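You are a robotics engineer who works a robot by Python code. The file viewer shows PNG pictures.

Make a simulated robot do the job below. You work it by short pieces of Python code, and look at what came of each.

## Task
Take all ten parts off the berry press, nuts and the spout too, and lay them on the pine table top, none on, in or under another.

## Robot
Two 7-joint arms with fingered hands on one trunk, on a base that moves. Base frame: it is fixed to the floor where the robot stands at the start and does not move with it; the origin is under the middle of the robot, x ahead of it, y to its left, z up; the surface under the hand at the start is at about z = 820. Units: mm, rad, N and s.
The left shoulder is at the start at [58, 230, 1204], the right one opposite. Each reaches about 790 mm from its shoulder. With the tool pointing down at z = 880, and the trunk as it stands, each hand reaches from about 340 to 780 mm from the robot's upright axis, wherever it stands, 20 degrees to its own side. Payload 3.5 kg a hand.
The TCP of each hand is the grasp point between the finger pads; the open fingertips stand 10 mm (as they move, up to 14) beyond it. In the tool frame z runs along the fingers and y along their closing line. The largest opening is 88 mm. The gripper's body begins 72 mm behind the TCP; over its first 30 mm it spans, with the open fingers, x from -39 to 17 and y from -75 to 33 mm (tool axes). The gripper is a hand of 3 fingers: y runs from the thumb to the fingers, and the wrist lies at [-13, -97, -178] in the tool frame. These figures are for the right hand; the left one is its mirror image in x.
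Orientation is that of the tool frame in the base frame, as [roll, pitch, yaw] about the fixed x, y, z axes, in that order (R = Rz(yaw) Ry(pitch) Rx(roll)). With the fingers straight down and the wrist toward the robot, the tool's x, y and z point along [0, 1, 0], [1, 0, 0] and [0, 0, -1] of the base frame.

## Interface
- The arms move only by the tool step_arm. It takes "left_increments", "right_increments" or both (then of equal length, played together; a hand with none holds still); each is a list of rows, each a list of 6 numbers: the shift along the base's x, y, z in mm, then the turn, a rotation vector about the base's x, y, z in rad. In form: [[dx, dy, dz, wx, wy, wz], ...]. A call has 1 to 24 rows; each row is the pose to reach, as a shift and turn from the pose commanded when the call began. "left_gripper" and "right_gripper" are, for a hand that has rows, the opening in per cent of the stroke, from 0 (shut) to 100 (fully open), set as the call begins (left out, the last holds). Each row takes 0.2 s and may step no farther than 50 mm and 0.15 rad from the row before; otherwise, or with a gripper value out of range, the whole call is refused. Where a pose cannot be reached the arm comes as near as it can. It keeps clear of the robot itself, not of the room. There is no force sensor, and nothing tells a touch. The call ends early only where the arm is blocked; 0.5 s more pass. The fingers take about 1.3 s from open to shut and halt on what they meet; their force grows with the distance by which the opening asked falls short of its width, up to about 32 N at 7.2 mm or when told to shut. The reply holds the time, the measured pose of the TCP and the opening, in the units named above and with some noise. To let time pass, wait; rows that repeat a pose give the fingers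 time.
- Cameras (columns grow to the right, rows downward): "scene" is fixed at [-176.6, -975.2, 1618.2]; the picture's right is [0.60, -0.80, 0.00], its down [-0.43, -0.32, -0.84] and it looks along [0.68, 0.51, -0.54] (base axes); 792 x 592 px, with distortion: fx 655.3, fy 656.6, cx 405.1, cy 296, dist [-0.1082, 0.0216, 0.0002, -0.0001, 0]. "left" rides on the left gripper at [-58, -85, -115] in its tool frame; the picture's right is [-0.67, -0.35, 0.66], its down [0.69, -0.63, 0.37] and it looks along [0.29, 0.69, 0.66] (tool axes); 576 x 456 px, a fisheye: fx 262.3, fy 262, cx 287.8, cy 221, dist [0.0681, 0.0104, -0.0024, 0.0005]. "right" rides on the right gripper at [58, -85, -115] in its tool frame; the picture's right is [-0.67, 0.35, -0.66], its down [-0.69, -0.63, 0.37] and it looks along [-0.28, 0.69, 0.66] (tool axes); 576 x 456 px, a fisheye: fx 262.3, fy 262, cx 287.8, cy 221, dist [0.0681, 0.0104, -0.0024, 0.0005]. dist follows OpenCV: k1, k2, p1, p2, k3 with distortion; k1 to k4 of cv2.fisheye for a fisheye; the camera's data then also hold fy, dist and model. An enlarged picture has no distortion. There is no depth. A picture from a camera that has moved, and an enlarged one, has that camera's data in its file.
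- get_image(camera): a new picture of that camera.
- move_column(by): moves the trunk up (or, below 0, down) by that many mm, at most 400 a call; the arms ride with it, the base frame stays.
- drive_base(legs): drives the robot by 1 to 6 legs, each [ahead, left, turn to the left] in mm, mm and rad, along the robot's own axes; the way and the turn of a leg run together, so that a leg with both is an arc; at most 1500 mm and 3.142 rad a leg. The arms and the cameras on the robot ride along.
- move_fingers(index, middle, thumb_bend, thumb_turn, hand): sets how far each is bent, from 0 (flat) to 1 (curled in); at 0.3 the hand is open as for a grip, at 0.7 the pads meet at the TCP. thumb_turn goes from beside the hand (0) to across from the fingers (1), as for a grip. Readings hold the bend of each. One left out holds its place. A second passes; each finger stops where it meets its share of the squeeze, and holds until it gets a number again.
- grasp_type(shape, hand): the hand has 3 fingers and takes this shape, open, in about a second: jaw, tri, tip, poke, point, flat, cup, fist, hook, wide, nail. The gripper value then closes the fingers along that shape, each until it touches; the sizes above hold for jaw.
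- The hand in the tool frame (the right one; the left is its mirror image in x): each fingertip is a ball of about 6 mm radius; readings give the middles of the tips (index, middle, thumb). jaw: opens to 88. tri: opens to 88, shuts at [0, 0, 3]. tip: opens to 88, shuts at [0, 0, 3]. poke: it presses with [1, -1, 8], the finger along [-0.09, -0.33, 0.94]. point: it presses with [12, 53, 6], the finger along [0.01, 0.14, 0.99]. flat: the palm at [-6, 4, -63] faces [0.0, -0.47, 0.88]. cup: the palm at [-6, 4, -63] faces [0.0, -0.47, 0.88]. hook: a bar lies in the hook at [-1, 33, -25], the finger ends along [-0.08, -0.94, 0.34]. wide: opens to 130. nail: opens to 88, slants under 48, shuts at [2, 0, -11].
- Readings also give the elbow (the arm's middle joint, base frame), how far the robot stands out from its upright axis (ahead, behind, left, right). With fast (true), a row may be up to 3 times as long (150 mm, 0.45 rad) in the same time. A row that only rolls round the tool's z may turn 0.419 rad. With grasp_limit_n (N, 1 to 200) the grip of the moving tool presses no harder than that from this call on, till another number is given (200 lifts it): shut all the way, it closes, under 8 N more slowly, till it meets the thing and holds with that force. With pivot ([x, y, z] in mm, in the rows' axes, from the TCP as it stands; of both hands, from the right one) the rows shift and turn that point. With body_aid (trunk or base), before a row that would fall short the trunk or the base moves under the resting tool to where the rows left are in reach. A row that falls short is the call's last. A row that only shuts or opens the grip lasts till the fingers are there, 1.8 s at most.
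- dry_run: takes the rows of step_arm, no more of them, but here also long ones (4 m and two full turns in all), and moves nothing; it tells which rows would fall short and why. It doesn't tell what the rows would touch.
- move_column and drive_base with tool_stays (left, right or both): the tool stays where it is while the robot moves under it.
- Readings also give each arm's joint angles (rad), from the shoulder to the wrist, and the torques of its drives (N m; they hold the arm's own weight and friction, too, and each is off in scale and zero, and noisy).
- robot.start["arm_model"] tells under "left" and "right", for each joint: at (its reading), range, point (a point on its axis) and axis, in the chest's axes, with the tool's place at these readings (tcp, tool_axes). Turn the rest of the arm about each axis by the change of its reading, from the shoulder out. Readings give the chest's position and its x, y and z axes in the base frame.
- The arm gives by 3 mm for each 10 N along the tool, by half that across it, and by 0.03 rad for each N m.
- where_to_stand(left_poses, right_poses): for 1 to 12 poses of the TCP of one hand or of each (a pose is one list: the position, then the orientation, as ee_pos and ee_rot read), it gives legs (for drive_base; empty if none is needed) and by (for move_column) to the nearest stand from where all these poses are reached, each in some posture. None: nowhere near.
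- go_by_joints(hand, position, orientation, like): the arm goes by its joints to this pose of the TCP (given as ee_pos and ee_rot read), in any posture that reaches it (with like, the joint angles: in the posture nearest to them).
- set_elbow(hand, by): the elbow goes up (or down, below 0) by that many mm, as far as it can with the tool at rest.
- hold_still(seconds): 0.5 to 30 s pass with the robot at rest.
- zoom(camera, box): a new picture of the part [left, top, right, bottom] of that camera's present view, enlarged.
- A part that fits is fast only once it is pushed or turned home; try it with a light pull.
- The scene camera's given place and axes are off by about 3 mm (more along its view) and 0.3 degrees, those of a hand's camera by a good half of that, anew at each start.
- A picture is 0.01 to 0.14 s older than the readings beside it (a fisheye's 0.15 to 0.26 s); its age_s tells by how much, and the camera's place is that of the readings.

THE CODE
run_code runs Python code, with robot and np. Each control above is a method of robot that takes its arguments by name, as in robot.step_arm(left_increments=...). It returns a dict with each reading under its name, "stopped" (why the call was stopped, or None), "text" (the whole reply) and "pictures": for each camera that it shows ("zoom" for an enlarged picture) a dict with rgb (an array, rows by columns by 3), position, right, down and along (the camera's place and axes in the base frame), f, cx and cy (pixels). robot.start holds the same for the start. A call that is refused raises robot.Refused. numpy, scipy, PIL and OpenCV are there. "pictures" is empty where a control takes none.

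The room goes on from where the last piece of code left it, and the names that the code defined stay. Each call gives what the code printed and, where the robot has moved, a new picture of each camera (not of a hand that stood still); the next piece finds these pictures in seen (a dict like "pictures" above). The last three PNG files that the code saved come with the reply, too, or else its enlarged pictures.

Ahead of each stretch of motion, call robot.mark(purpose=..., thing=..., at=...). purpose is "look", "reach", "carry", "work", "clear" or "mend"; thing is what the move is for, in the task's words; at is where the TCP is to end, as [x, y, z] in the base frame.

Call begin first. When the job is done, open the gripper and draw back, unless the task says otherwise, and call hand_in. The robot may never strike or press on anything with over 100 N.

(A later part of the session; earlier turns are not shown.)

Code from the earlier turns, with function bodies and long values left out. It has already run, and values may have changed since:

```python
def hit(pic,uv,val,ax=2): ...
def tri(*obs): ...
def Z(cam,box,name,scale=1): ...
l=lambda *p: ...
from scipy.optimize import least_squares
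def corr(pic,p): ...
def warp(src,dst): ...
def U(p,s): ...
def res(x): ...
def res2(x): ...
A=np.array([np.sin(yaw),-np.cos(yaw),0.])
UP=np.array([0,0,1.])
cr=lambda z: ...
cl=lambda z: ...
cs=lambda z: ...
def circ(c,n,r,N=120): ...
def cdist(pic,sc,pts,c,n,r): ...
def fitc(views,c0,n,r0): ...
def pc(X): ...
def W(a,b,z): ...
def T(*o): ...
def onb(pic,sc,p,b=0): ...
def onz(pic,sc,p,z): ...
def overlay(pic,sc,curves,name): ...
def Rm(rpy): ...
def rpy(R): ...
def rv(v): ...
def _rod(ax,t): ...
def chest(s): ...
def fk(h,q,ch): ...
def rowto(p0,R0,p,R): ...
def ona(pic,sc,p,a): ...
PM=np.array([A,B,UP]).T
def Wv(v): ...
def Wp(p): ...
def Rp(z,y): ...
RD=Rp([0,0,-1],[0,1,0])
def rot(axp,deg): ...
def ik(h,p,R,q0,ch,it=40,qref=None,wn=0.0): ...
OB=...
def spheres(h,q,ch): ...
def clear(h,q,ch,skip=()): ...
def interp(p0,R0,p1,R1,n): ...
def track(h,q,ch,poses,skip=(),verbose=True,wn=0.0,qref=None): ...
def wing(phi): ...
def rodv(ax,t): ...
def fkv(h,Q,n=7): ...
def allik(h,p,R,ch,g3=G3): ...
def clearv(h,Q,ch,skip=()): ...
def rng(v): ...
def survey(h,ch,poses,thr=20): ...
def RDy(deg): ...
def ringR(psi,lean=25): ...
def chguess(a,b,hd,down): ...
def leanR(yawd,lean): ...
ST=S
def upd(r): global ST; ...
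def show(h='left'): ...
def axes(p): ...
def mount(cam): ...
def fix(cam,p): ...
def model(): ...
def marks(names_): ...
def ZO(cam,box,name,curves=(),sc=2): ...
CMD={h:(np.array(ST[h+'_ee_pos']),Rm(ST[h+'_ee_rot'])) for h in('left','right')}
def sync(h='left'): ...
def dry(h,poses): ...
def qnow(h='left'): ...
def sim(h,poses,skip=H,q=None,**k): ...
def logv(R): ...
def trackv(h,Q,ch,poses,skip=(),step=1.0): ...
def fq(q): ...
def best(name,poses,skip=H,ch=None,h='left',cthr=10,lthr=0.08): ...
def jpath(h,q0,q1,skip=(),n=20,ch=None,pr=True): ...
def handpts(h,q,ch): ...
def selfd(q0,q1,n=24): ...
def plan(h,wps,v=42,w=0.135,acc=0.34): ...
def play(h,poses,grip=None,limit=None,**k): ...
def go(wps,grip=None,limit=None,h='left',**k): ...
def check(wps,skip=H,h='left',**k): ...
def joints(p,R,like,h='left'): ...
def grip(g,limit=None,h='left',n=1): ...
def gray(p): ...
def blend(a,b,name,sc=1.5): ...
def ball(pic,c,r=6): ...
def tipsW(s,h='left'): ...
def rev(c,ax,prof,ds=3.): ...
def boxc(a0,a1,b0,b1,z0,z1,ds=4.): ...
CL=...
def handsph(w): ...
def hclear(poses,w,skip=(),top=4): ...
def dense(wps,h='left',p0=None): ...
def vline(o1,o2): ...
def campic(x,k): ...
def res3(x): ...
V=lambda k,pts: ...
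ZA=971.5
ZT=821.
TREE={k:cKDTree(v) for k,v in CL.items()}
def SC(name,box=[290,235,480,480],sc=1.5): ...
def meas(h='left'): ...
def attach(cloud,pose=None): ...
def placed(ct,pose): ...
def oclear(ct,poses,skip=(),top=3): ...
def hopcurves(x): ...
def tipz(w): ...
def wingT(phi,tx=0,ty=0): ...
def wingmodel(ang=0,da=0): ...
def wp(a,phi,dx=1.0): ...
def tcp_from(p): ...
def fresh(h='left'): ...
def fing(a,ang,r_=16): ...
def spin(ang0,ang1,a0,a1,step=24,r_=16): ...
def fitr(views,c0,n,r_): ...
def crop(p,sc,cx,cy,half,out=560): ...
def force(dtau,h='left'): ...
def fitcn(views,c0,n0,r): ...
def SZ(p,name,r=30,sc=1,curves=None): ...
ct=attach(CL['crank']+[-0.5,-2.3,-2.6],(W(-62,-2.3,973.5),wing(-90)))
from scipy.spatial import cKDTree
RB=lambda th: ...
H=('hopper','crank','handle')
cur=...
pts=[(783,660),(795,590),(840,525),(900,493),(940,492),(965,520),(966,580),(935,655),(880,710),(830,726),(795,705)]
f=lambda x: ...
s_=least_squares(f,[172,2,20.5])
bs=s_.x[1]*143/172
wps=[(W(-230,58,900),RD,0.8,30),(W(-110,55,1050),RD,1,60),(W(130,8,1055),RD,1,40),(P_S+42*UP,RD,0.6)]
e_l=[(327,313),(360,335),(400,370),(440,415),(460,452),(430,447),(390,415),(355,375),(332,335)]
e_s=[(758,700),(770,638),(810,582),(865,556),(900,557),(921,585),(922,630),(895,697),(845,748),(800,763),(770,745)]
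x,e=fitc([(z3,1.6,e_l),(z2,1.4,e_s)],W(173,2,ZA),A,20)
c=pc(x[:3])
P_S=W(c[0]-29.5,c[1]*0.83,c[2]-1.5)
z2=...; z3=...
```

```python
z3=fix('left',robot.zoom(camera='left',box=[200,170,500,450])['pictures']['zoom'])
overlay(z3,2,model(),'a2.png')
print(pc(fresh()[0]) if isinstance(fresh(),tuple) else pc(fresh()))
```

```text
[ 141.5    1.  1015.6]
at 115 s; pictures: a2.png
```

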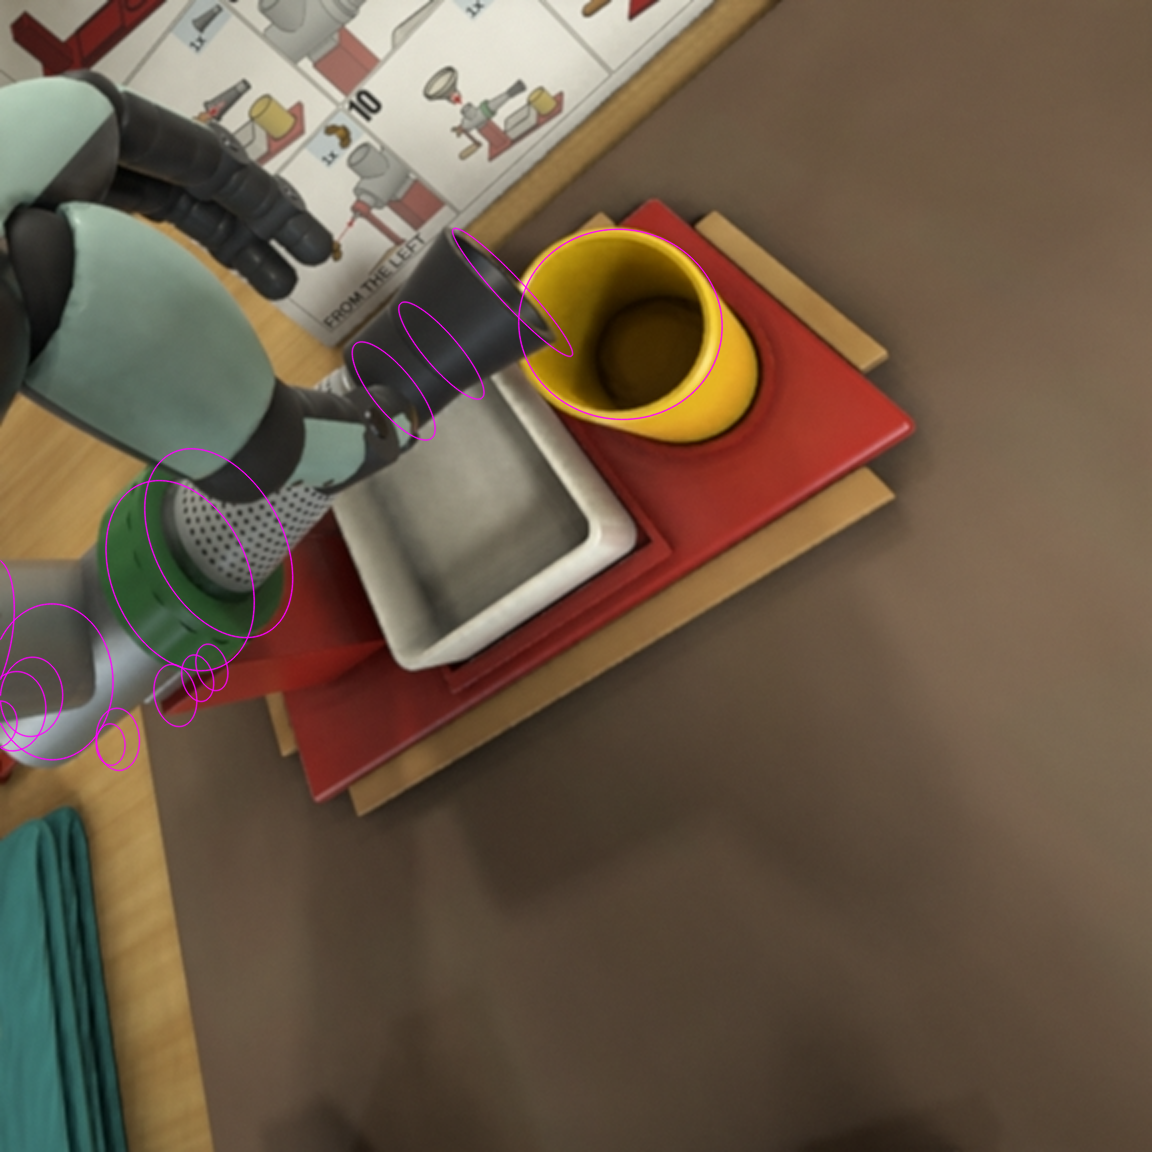

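```python
z3=fix('left',Z('left',[300,215,410,325],'a2.png',1.5)); z2=SZ(W(155,0,ZA),'a3.png',20,1.2)
print(pc(fresh()), pc(fresh()))
```

```text
Traceback (most recent call last):
  File "code92", line 3, in <module>
    print(pc(fresh()), pc(fresh()))
          ~~^^^^^^^^^
  File "code12", line 21, in pc
    def pc(X): d=np.asarray(X)[:3]-O; return np.array([d@A,d@B,X[2]])
                 ~~~~~~~~~~^^^
ValueError: setting an array element with a sequence. The requested array has an inhomogeneous shape after 2 dimensions. The detected shape was (2, 3) + inhomogeneous part.
at 115 s; pictures: a2.png, a3.png
```

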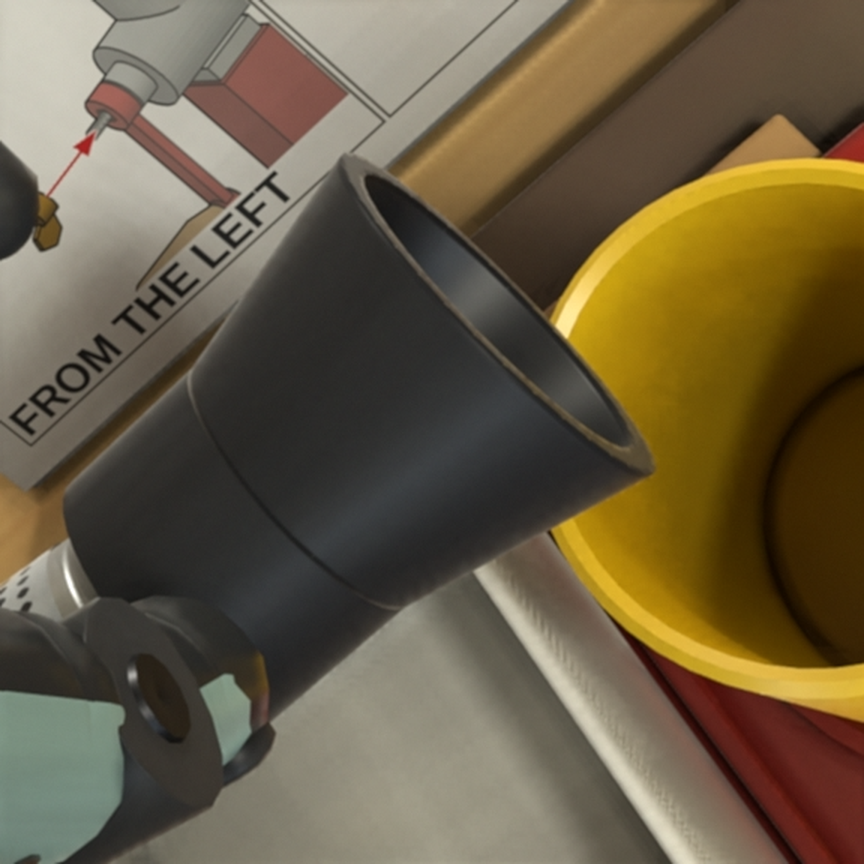

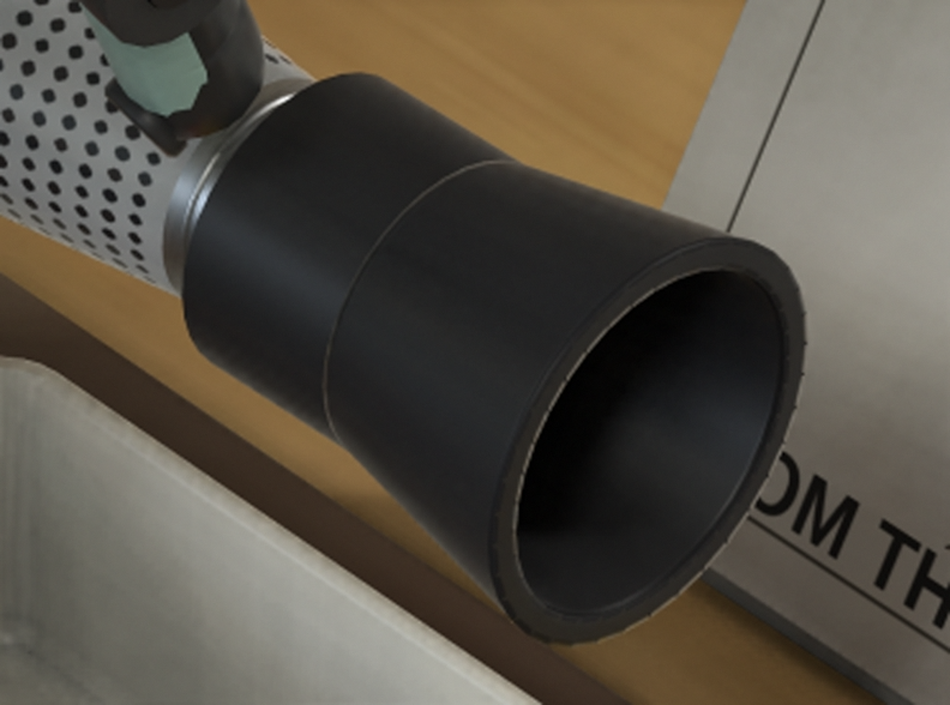

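```python
e_l=[(347,153),(392,173),(472,240),(550,320),(610,392),(650,458),(648,473),(600,450),(520,385),(440,302),(375,222),(345,170)]
e_s=[(490,545),(505,460),(550,365),(620,285),(700,240),(760,245),(797,290),(805,360),(785,450),(735,540),(660,612),(575,645),(520,625)]
x,e=fitc([(z3,1.5,e_l),(z2,1.2,e_s)],W(173,2,ZA),A,20); print(pc(x[:3]),x[3],e)
m_l=[(190,375),(200,420),(250,492),(310,556),(365,597),(400,608)]
m_s=[(330,425),(325,370),(345,300),(390,225),(450,175),(500,160)]
x2,e=fitc([(z3,1.5,m_l),(z2,1.2,m_s)],W(147,2,ZA),A,15.5); print(pc(x2[:3]),x2[3],e)
print([pc(fresh()[0]) for i in range(3)], pc(CMD['left'][0]))
```

```text
[168.7   6.9 966.2] 20.073271285656528 0.46029395301142817
[141.3   8.3 963.7] 15.833498420054758 0.6114029461617376
[array([ 141.5,    1. , 1015.6]), array([ 141.5,    1. , 1015.6]), array([ 141.5,    1. , 1015.6])] [ 143.     1.9 1012.5]
at 115 s; pictures: none, as the robot has not moved
```

```python
P_S=W(142.5,3.5,968.5)
robot.mark(purpose='reach',thing='spout',at=P_S.tolist())
go([(P_S,RD,0.3)],grip=55); grip(0,25); show(); print(pc(fresh()[0]))
z3=fix('left',Z('left',[230,190,400,360],'a2.png',1.5)); z2=SZ(W(105,0,ZA),'a3.png',45,1.4,cur)
```

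```text
rows 5 off [-1.4 -0.7  0.1] [-3.0, 4.0, -0.0] mrad
rows 1 off [-1.6 -0.2  0.5] [-1.0, 6.0, 2.0] mrad
   width 19.9 tips [[-5.7, 15.5, 3.1], [9.9, 16.5, 2.9], [0.6, -17.9, 1.8]]
t 119.0 left tcp [140.9   3.3 969. ] z [-0.006, -0.001, -1.0] y [-0.002, 1.0, -0.001] w 19.9
   q [1.414, 0.288, -1.094, 1.566, 1.335, -2.04, 2.091] elbow [-151.6 -144.2 1110.3] tips [[-5.7, 15.5, 3.1], [9.9, 16.5, 2.9], [0.6, -17.9, 1.8]] tau [16.37, -0.28, 7.5, 1.3, -0.73, -0.02, 0.19]
[140.7   3.6 969.7]
at 119 s; pictures: scene, left, a2.png, a3.png
```

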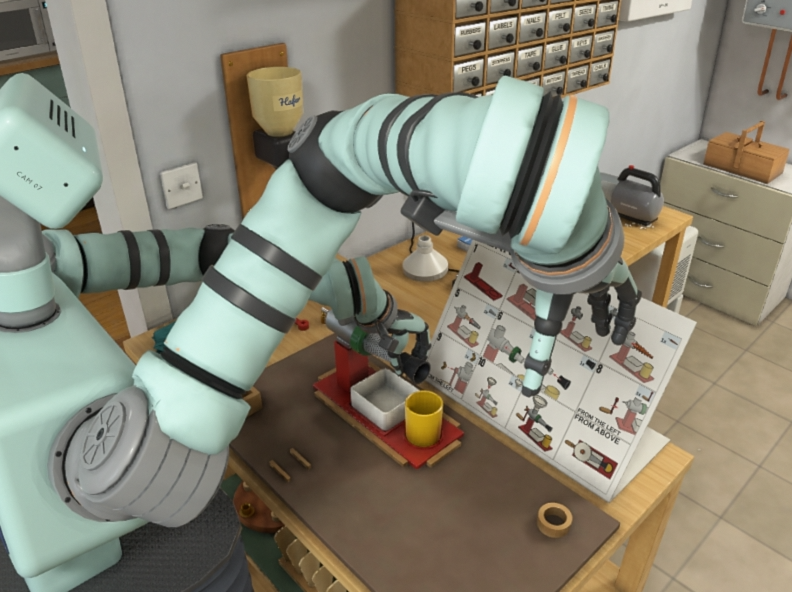

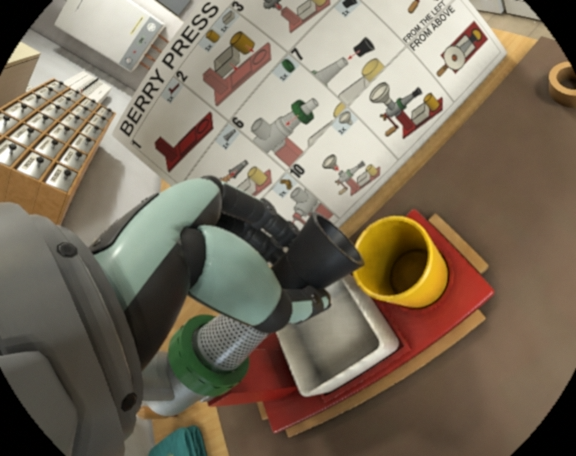

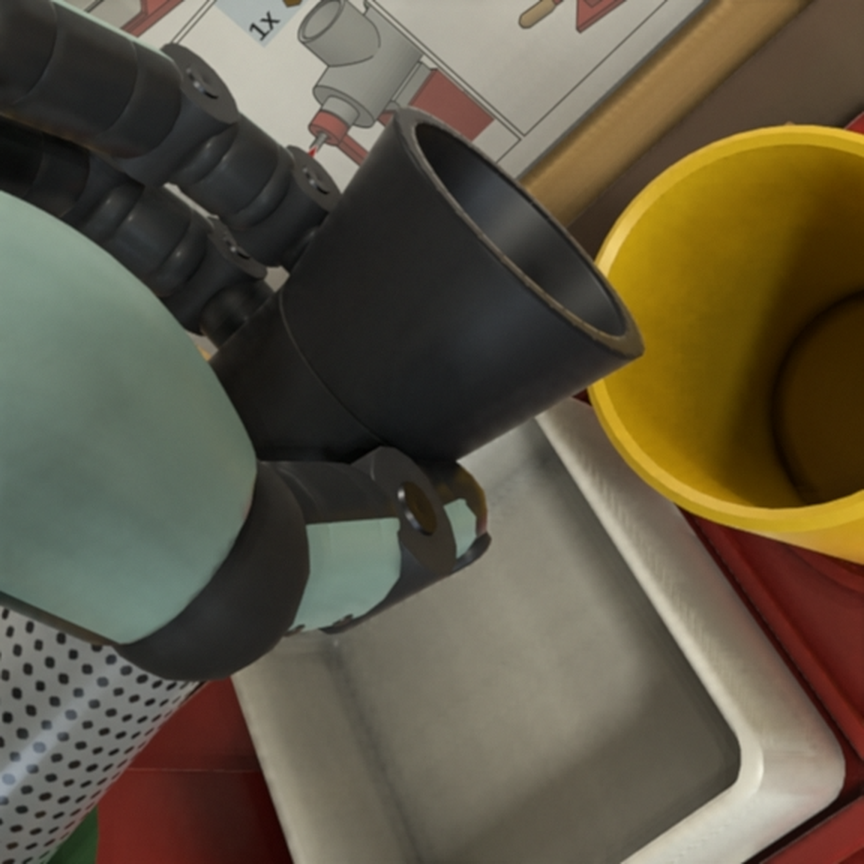

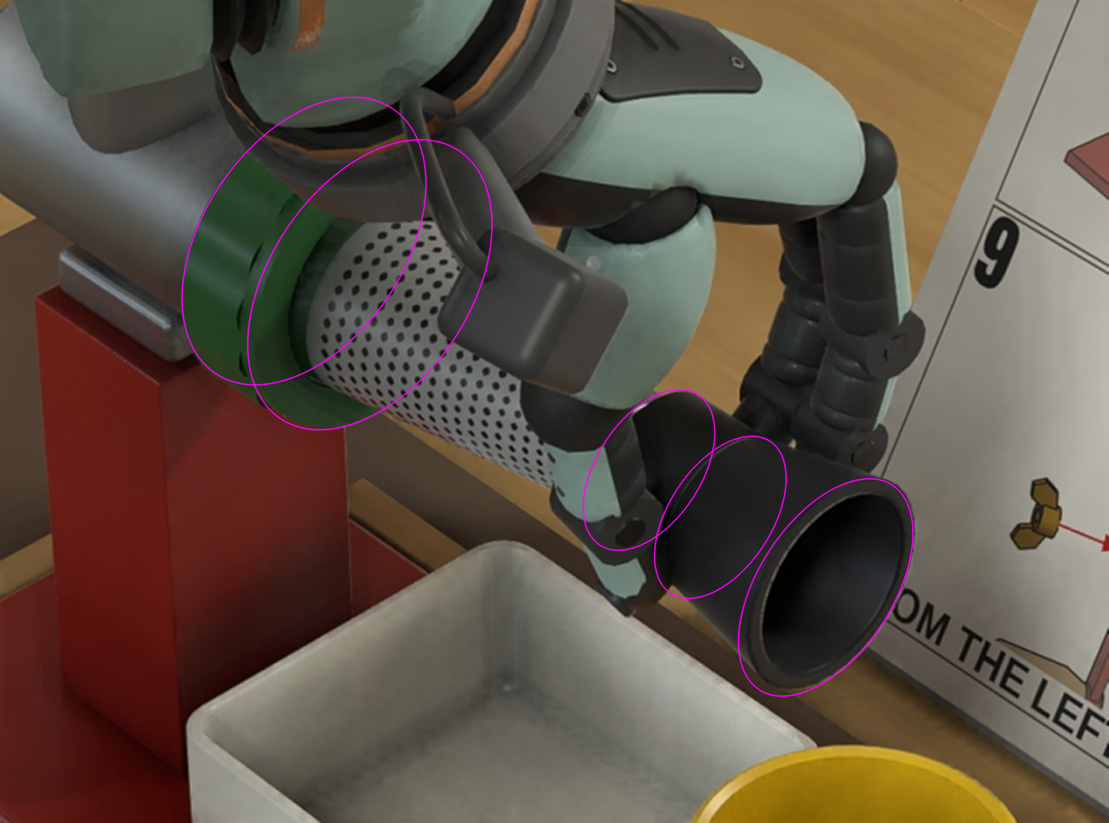

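```python
p,R=CMD['left']; tau0=np.array(ST['left_joint torques']); zs0=z2
robot.mark(purpose='work',thing='spout',at=(p+30*A).tolist())
go([(p+6*A+1*UP,R,0.06)]); show(); print(pc(fresh()[0])); print(force(np.array(ST['left_joint torques'])-tau0))
z3=fix('left',Z('left',[170,190,400,420],'a2.png',1.5)); z2=SZ(W(105,0,ZA),'a3.png',45,1.4,cur)
```

```text
rows 4 off [-0.7  0.5 -0.4] [-1.0, 4.0, -0.0] mrad
t 120.0 left tcp [147.8   4.  969.1] z [-0.004, -0.001, -1.0] y [0.0, 1.0, -0.001] w 19.3
   q [1.424, 0.267, -1.094, 1.545, 1.333, -2.037, 2.089] elbow [-146.2 -146.8 1112. ] tips [[-5.7, 15.0, 3.5], [9.9, 16.5, 2.9], [0.6, -17.9, 1.8]] tau [15.46, 0.5, 6.87, 0.33, -0.68, -0.21, 0.03]
[146.8   4.1 970.4]
(array([ 0.6, -1.9,  2.5]), array([[ 0.1,  0.1,  0.5],
       [-0.5,  0.4,  0. ],
       [ 0.1,  0.1,  0.3],
       [ 0.2, -0.3,  0.1],
       [ 0. , -0.2, -0.1],
       [ 0.2, -0.1, -0. ],
       [ 0. ,  0. ,  0. ]]))
at 120 s; pictures: scene, left, a2.png, a3.png
```

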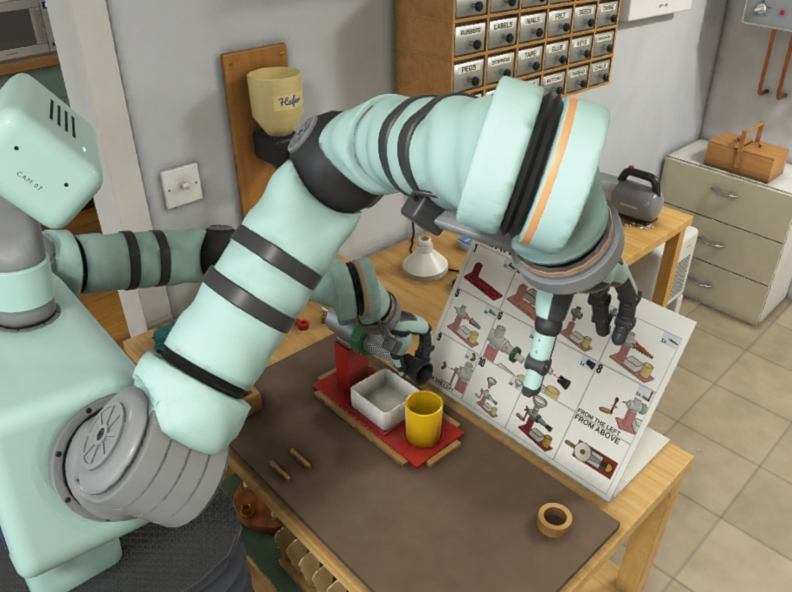

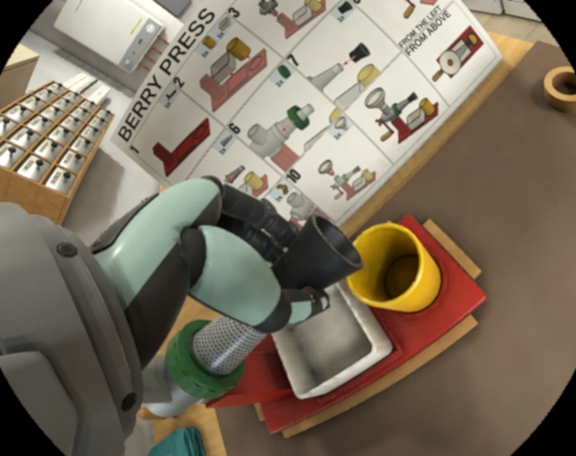

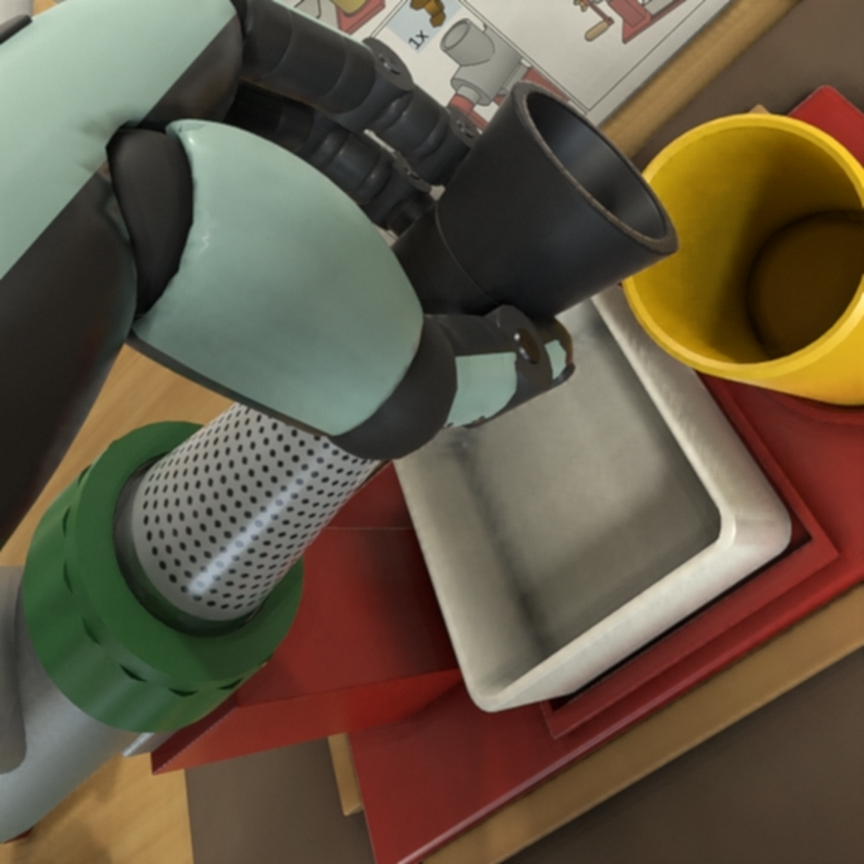

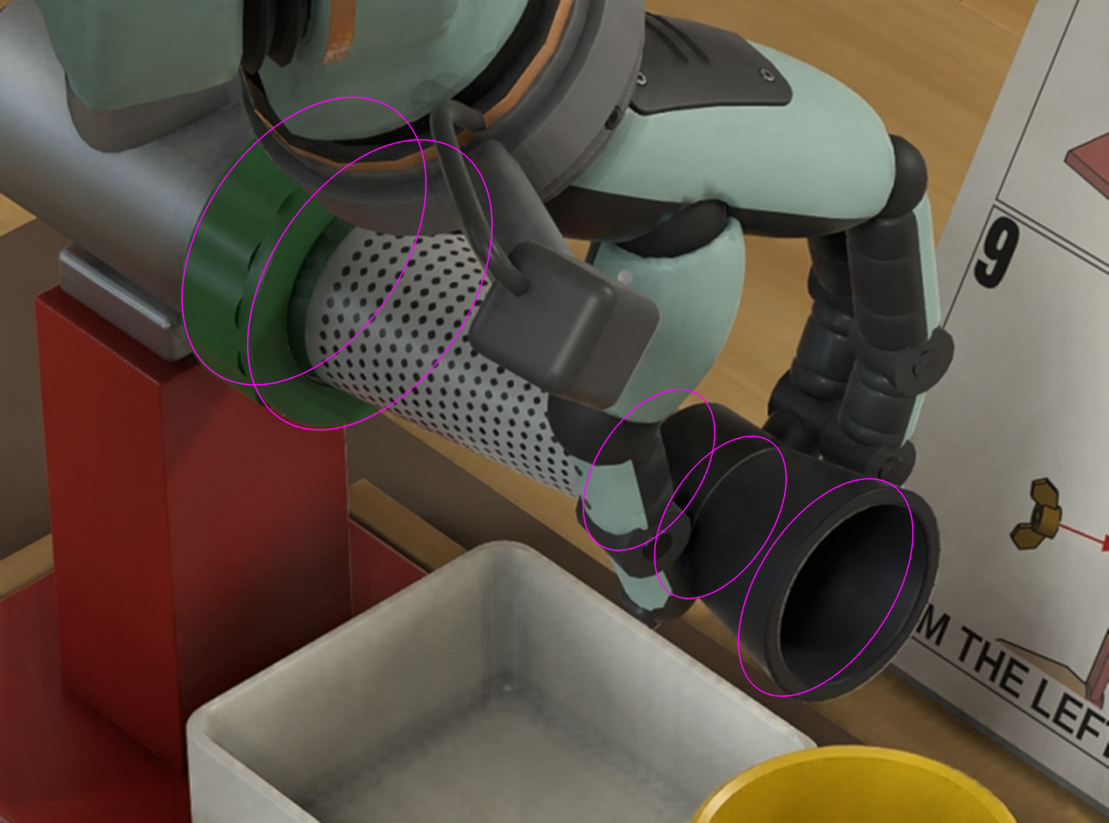

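```python
ct=attach(CL['spout']+[6,2,1],meas()); TREE.pop('spout',None)
p,R=CMD['left']; RS=rot([0,1,0],-5.5)@RD
P_SP=W(-178,195,ZT+14.2)
wps=[(p+28*A,R,0.3,8),(W(182,20,1015),RD,0.7,25),(W(60,55,1035),RD,1,50),(W(-110,95,1000),RD,1,60),(W(-178,195,880),RS,0.8,25),(P_SP+12*UP,RS,0.4,5),(P_SP,RS,0.15)]
check(wps); D_=dense(wps); print(hclear(D_[5:],22,('hopper',),6)); print(oclear(ct,D_[6:-6],H,5)); print(placed(ct,wps[-1]).min(0),placed(ct,wps[-1]).max(0))
```

```text
rows 21 e 0 lim 0.57 vmax 0.09 (30, 'wrist', 'millcrank') [1.1 0.6 -0.8 0.8 1.2 -0.9 0.6] | every row is in reach
[((4, 'middle', 91), 'table'), ((21, 'middle', 0), 'screen'), ((21, 'thumb', 36), 'body'), ((33, 'wrist', 84), 'millcrank'), ((35, 'thumb', 28), 'ring'), ((56, 'middle', 0), 'cup')]
[((19, 0), 'screen'), ((29, 32), 'body'), ((36, 23), 'ring'), ((38, 84), 'table'), ((53, 0), 'cup')]
[-193.7  172.   820.6] [-147.2  214.   862.4]
at 120 s; pictures: scene
```

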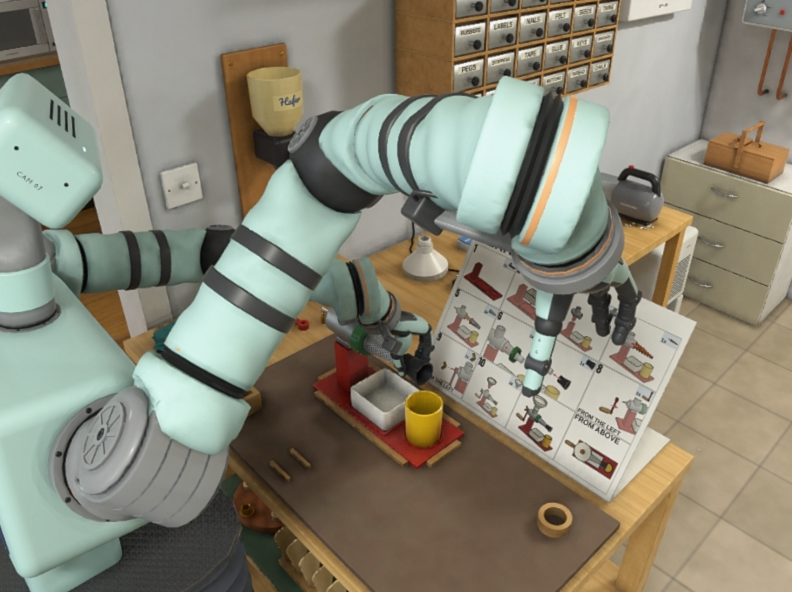

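```python
print(OB['millcrank'],OB['mill'],OB['shelf'],OB['wall'],OB['shirt'],OB['switch'])
for (a_,b_,tilt,yaw) in [(-268,143,-5.5,0),(-268,143,0,0),(-262,145,-3,20),(-255,148,-5.5,30),(-170,195,-5.5,0),(-185,150,-5.5,0)]:
    RS=rot([0,0,1],yaw)@rot([0,1,0],tilt)@RD; P_SP=W(a_,b_,ZT+14.2)
    wps=[(p+28*A,R,0.3,8),(W(182,20,1015),RD,0.7,25),(W(60,55,1035),RD,1,50),(W(-110,95,1000),RD,1,60),(W(a_,b_,880),RS,0.8,25),(P_SP+12*UP,RS,0.4,5),(P_SP,RS,0.15)]
    ps_=plan('left',wps); r=trackv('left',qnow(),chest(ST),[CMD['left']]+ps_,H); cm=min(clear('left',q,chest(ST),H) for q in r['h'][0])
    print(a_,b_,tilt,yaw,'e %.0f lim %.2f'%(r['e'][0],r['l'][0]),cm,fq(r['h'][0,-1]),hclear(dense(wps)[-30:],44,('hopper','table'),4))
```

```text
(-400, -292, 130, 170, 1080, 1170) (-450, -325, 80, 215, 1060, 1400) (-470, -323, 76, 222, 965, 982) (-620, -456, -196, 1500, 0, 2500) (-415, -210, -205, 15, 820, 853) (-480, -452, -90, 10, 1050, 1140)
-268 143 -5.5 0 e 0 lim 0.57 (-21, 'wrist', 'shelf') [0.9 0.8 -0.7 1.1 1.2 -1.0 0.6] [((-19, 'wrist7', 26), 'shelf'), ((-16, 'wrist', 22), 'mill'), ((18, 'flange', 29), 'crank'), ((23, 'thumb', 28), 'wing')]
-268 143 0 0 e 0 lim 0.57 (-8, 'wrist', 'shelf') [0.9 0.8 -0.7 1.1 1.1 -1.0 0.7] [((-6, 'wrist7', 26), 'shelf'), ((-4, 'wrist', 22), 'mill'), ((22, 'thumb', 29), 'wing'), ((24, 'flange', 29), 'crank')]
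-262 145 -3 20 e 0 lim 0.57 (14, 'wrist', 'shelf') [0.9 0.8 -0.8 1.2 1.0 -1.2 1.3] [((8, 'thumb', 29), 'wing'), ((16, 'wrist7', 26), 'shelf'), ((23, 'wrist', 22), 'mill'), ((33, 'flange', 29), 'crank')]
-255 148 -5.5 30 e 0 lim 0.57 (28, 'flange', 'shelf') [1.0 0.8 -0.8 1.2 0.9 -1.3 1.5] [((7, 'thumb', 29), 'wing'), ((24, 'palm', 22), 'shelf'), ((38, 'wrist', 22), 'mill'), ((40, 'flange', 29), 'crank')]
-170 195 -5.5 0 e 0 lim 0.57 (34, 'palm', 'screen') [1.1 0.6 -0.8 0.8 1.1 -1.0 0.7] [((40, 'wrist', 22), 'millcrank'), ((56, 'thumb', 29), 'wing'), ((61, 'cam', 5), 'body'), ((65, 'wrist', 22), 'mill')]
-185 150 -5.5 0 e 0 lim 0.57 (34, 'palm', 'screen') [1.0 0.7 -0.8 1.1 1.1 -1.0 0.9] [((12, 'thumb', 29), 'wing'), ((33, 'thumb', 29), 'mat'), ((52, 'wrist', 22), 'millcrank'), ((53, 'wrist', 22), 'mill')]
at 120 s; pictures: none, as the robot has not moved
```

```python
for (a_,b_,tilt,yaw) in [(-280,138,-5.5,45),(-272,140,-5.5,45),(-280,138,-5.5,55),(-285,135,-5.5,60)]:
    RS=rot([0,0,1],yaw)@rot([0,1,0],tilt)@RD; P_SP=W(a_,b_,ZT+14.2)
    wps=[(p+28*A,R,0.3,8),(W(182,20,1015),RD,0.7,25),(W(60,55,1035),RD,1,50),(W(-120,95,975),rot([0,0,1],yaw*.55)@RD,1,70),(W(a_+5,b_,872),RS,0.8,25),(P_SP+12*UP,RS,0.4,5),(P_SP,RS,0.15)]
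    ps_=plan('left',wps); r=trackv('left',qnow(),chest(ST),[CMD['left']]+ps_,H); cm=min(clear('left',q,chest(ST),H) for q in r['h'][0])
    print(a_,b_,tilt,yaw,len(ps_),'e %.0f lim %.2f'%(r['e'][0],r['l'][0]),cm,fq(r['h'][0,-1]),hclear(dense(wps)[-60:],44,('hopper','table'),4),oclear(ct,dense(wps)[-30:],('table',)),placed(ct,wps[-1]).min(0),placed(ct,wps[-1]).max(0))
```

```text
-280 138 -5.5 45 21 e 0 lim 0.57 (18, 'flange', 'shelf') [1.0 0.8 -0.9 1.2 1.0 -1.4 1.9] [((10, 'palm', 53), 'shelf'), ((11, 'thumb', 0), 'body'), ((13, 'thumb', 59), 'wing'), ((29, 'flange', 59), 'crank')] [((34, 27), 'wing'), ((51, 29), 'crank'), ((79, 10), 'mat')] [-299.9  115.3  820.6] [-243.4  171.8  862.4]
-272 140 -5.5 45 21 e 0 lim 0.57 (24, 'palm', 'shelf') [1.0 0.8 -0.9 1.2 1.0 -1.4 1.9] [((8, 'thumb', 59), 'wing'), ((11, 'thumb', 1), 'body'), ((18, 'palm', 53), 'shelf'), ((30, 'thumb', 0), 'ring')] [((30, 29), 'wing'), ((53, 29), 'crank'), ((78, 12), 'mat')] [-291.9  117.3  820.6] [-235.4  173.8  862.4]
-280 138 -5.5 55 21 e 0 lim 0.57 (20, 'palm', 'shelf') [1.0 0.8 -1.0 1.1 1.0 -1.5 2.1] [((11, 'thumb', 0), 'body'), ((12, 'thumb', 59), 'wing'), ((14, 'palm', 53), 'shelf'), ((33, 'thumb', 0), 'ring')] [((35, 26), 'wing'), ((52, 29), 'crank'), ((82, 10), 'mat')] [-299.6  116.1  820.6] [-244.7  172.5  862.4]
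-285 135 -5.5 60 21 e 0 lim 0.57 (17, 'palm', 'shelf') [1.1 0.8 -1.0 1.1 1.0 -1.6 2.2] [((11, 'palm', 53), 'shelf'), ((11, 'thumb', 0), 'body'), ((15, 'thumb', 59), 'wing'), ((32, 'palm', 59), 'crank')] [((37, 19), 'wing'), ((49, 29), 'crank'), ((81, 20), 'shelf')] [-304.2  113.7  820.6] [-250.8  169.5  862.4]
at 120 s; pictures: none, as the robot has not moved
```

```python
a_,b_,yaw=-274,143,48
RS=rot([0,0,1],yaw)@rot([0,1,0],-5.5)@RD; P_SP=W(a_,b_,ZT+14.5)
wps=[(p+28*A,R,0.3,8),(W(182,22,1015),RD,0.7,25),(W(60,62,1035),RD,1,50),(W(-110,105,975),rot([0,0,1],yaw*.55)@RD,1,60),(W(a_+22,b_+3,868),RS,0.8,25),(P_SP+12*UP,RS,0.4,6),(P_SP,RS,0.15)]
r=check(wps); D_=dense(wps); hc=hclear(D_[8:],22,('hopper','table'),4); print(hc); oc=oclear(ct,D_[6:-6],H,4); print(oc)
if r['e'][0]<2 and hc[0][0][0]>=12 and oc[0][0][0]>=12:
    robot.mark(purpose='carry',thing='spout',at=P_SP.tolist())
    go(wps); show(); print(pc(fresh()[0]))
    z3=fix('left',Z('left',[220,170,420,370],'a2.png',1.5)); z2=SZ(W(-262,150,840),'a3.png',25,1.2)
```

```text
rows 21 e 0 lim 0.57 vmax 0.05 (27, 'flange', 'shelf') [1.0 0.8 -0.9 1.1 1.0 -1.4 1.9] | every row is in reach
[((19, 'thumb', 91), 'wing'), ((26, 'flange', 89), 'shelf'), ((26, 'thumb', 33), 'body'), ((29, 'thumb', 0), 'screen')]
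[((19, 0), 'screen'), ((28, 87), 'table'), ((29, 87), 'wing'), ((35, 32), 'body')]
rows 21 off [-0.6 -0.2  1.6] [6.0, 2.0, -3.0] mrad
t 124.6 left tcp [-274.6  142.8  837.1] z [0.062, 0.077, -0.995] y [-0.741, 0.672, 0.006] w 18.2
   q [1.011, 0.799, -0.908, 1.157, 0.974, -1.463, 1.925] elbow [-327.2 -208.7 1060.8] tips [[-7.2, 13.4, 2.8], [7.8, 16.2, 3.2], [0.7, -15.3, 1.3]] tau [14.8, 5.67, 5.55, 0.95, -0.54, -0.23, 0.08]
[-276.5  142.8  838.9]
at 125 s; pictures: scene, left, a2.png, a3.png
```

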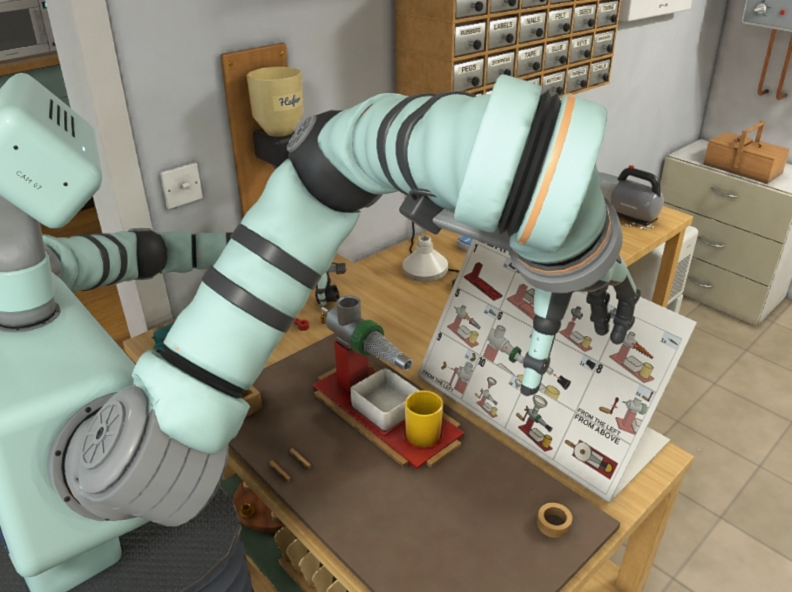

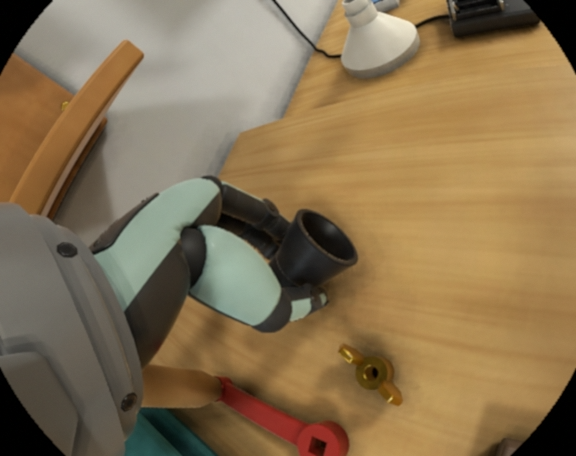

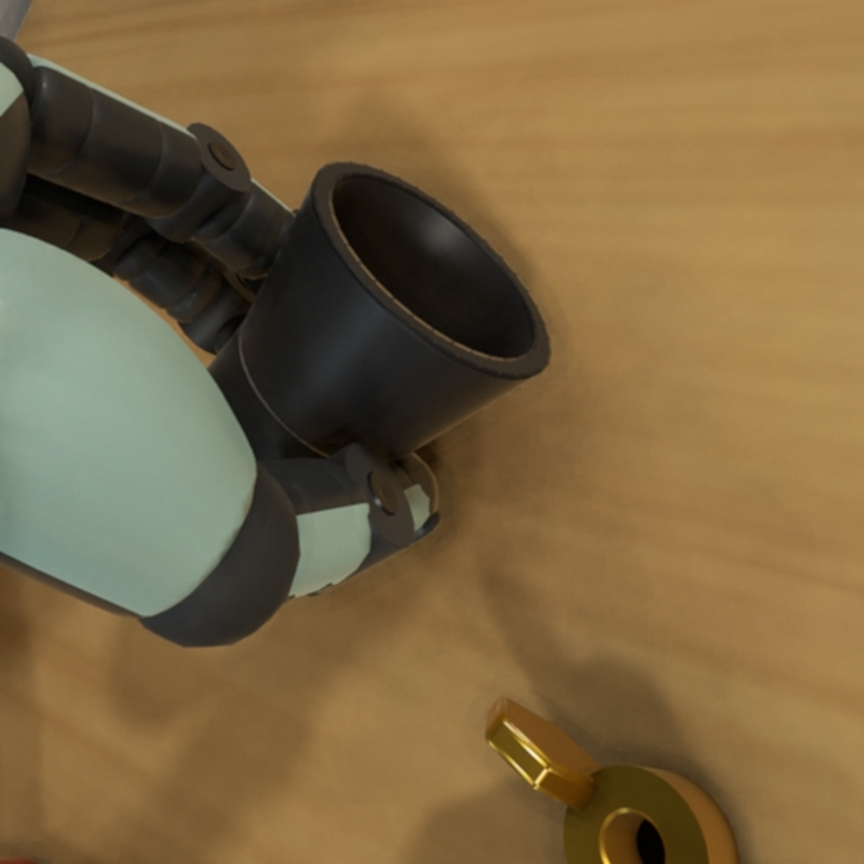

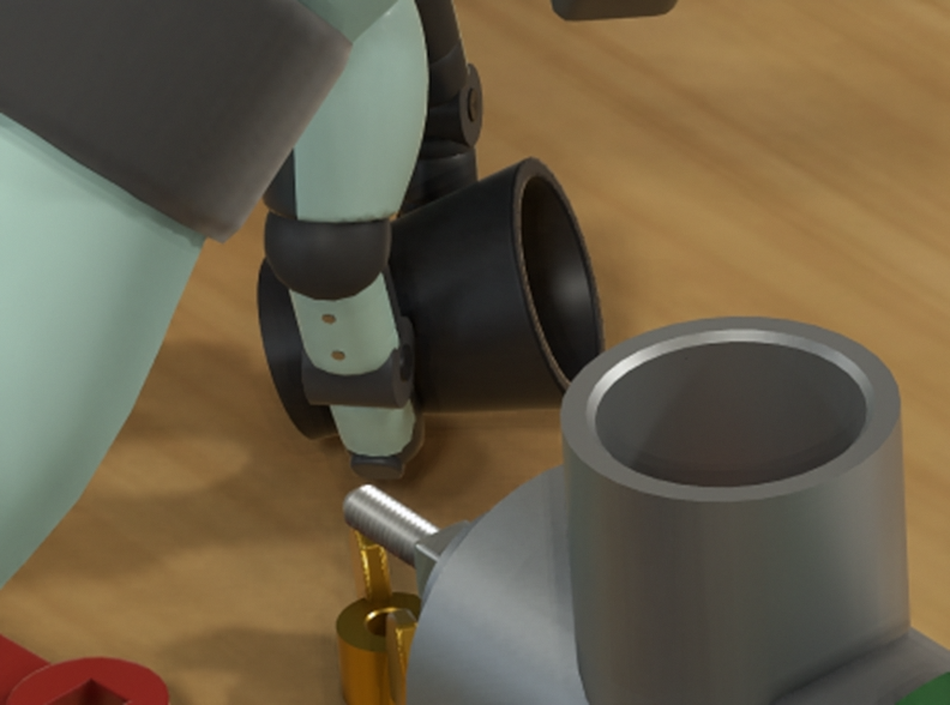

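```python
e_l=[(335,163),(385,172),(450,210),(510,268),(543,325),(549,358),(528,379),(480,372),(415,335),(355,275),(318,215),(314,180)]
e_s=[(530,159),(555,177),(580,225),(598,285),(604,340),(560,393),(540,345),(520,275),(513,210),(517,170)]
p,R=fresh()
c,n,e=fitcn([(z3,1.5,e_l),(z2,1.2,e_s)],p+R@[-30,0,-10],-R[:,0],20.1); print(pc(c),PM.T@n*100,(c-p)@R,n@R*100,e)
for s_,r_ in ((0,20.1),(26,15.8),(44,15.8)):
    cc=circ(c-s_*n,n,r_); print(s_,cc[:,2].min()-ZT)
print([pc(t) for t in tipsW(ST)])
```

```text
[-257.3  161.6  851. ] [68.7 67.  28.1] [-27.9  -1.6  -9.3] [-98.1  -5.8 -18.4] 0.4778565066872688
0 10.71185509472366
26 7.541129883850317
44 2.4888778982696067
[array([-279.6,  157.3,  835.1]), array([-291.6,  148.2,  833.2]), array([-263.7,  132.1,  835.7])]
at 125 s; pictures: none, as the robot has not moved
```

```python
RS2=rot([0,0,1],48)@rot([0,1,0],1.5)@RD
go([(P_SP-5*UP,RS2,0.12)]); show(); print(pc(fresh()[0]))
robot.mark(purpose='clear',thing='spout',at=(P_SP+40*UP).tolist())
grip(50); print(pc(fresh()[0]))
z3=fix('left',Z('left',[220,170,420,370],'a2.png',1.5)); z2=SZ(W(-262,150,840),'a3.png',25,1.2)
```

```text
rows 9 off [-0.7  0.   0.4] [-1.0, -7.0, 1.0] mrad
t 126.8 left tcp [-274.7  143.   830.9] z [-0.011, -0.02, -1.0] y [-0.744, 0.668, -0.006] w 18.4
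   q [1.065, 0.728, -0.932, 1.038, 1.004, -1.552, 1.874] elbow [-307.1 -197.6 1065.5] tips [[-7.2, 13.4, 2.8], [8.0, 14.5, 2.2], [-2.3, -15.9, 2.4]] tau [15.38, 4.78, 5.19, 0.73, -0.54, -0.22, 0.08]
[-275.8  142.2  831.7]
rows 1 off [-0.6 -0.1  0.4] [-1.0, -7.0, 1.0] mrad
   width 43.4 tips [[-5.2, 27.8, 2.9], [8.6, 28.4, 2.8], [0.0, -29.1, 2.3]]
[-275.7  142.3  831.8]
at 129 s; pictures: scene, left, a2.png, a3.png
```

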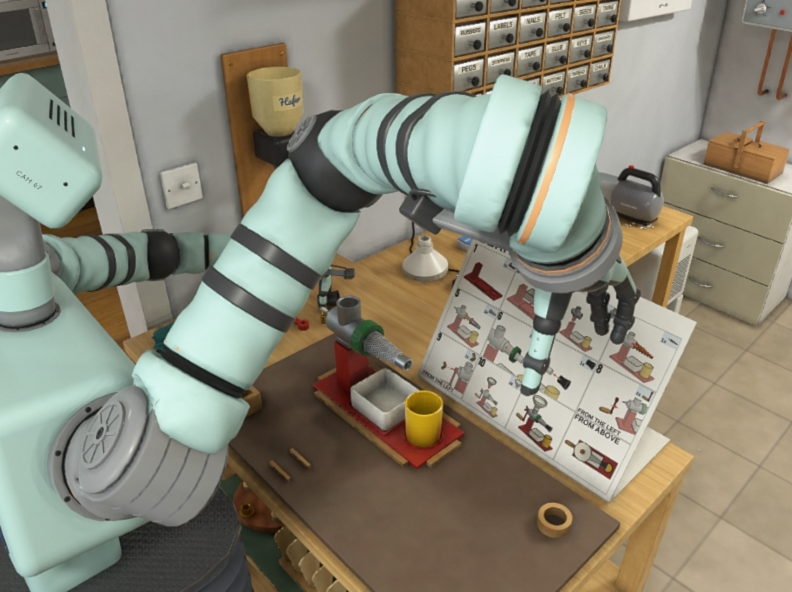

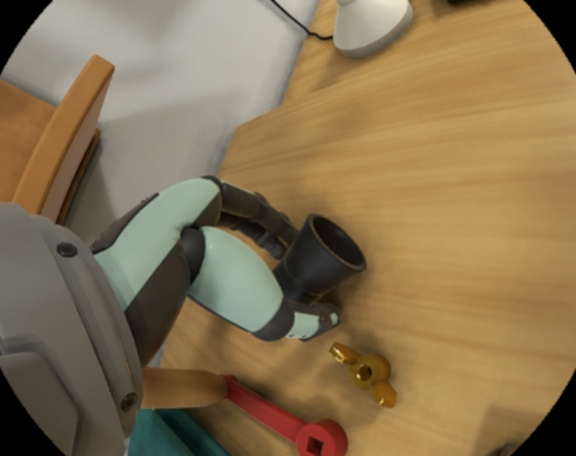

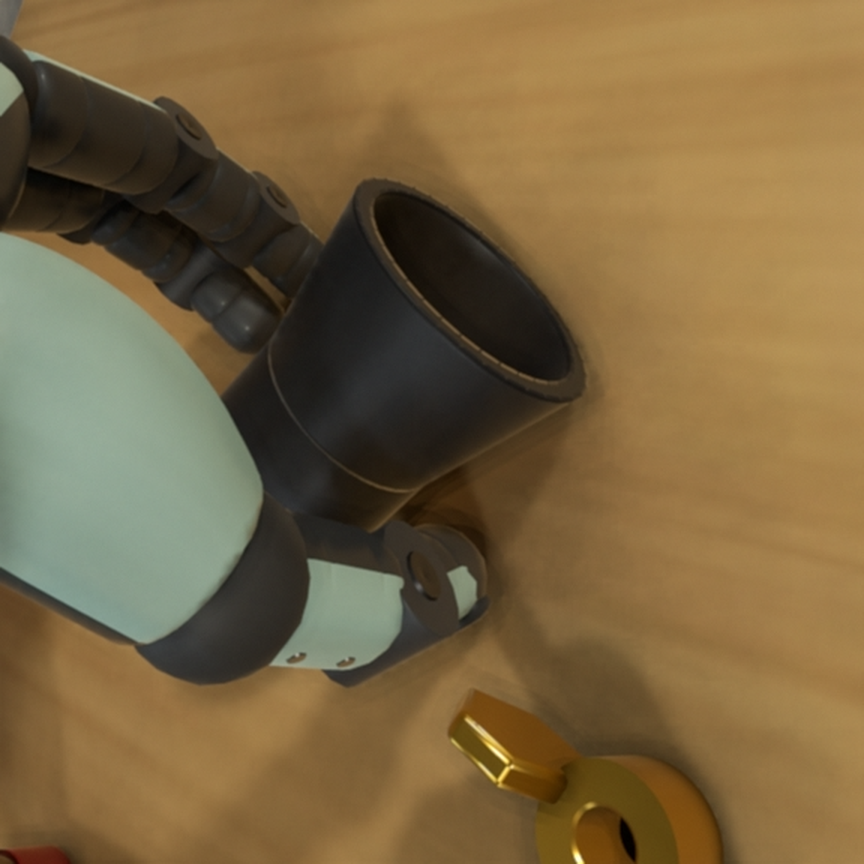

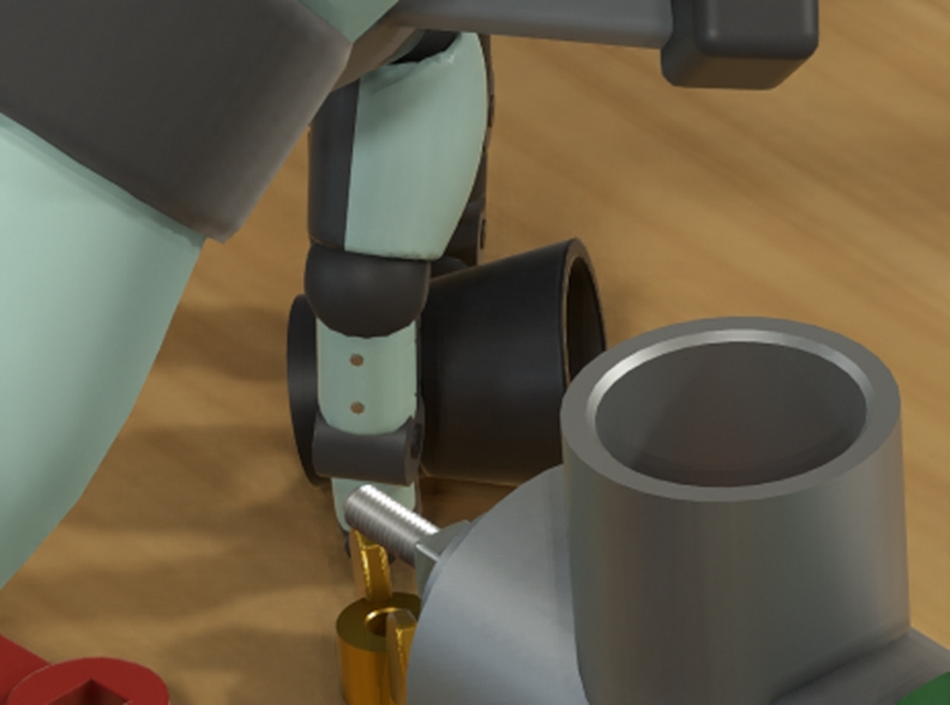

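```python
CL['spout']=placed(ct,(CMD['left'][0]+3*UP,RS)); TREE['spout']=cKDTree(CL['spout'])
print([ (j['range']) for j in robot.start['arm_model']['left']['joints']] if 'joints' in robot.start['arm_model']['left'] else robot.start['arm_model']['left'].keys())
z2=SZ(W(60,0,ZA),'a3.png',36,1.4,[circ(W(54,0,ZA),A,29),circ(W(35.5,0,ZA),A,29),circ(W(146,0,ZA),A,13)])
```

```text
dict_keys(['at', 'range', 'point', 'axis', 'slides', 'tcp', 'tool_axes'])
at 129 s; pictures: a3.png
```

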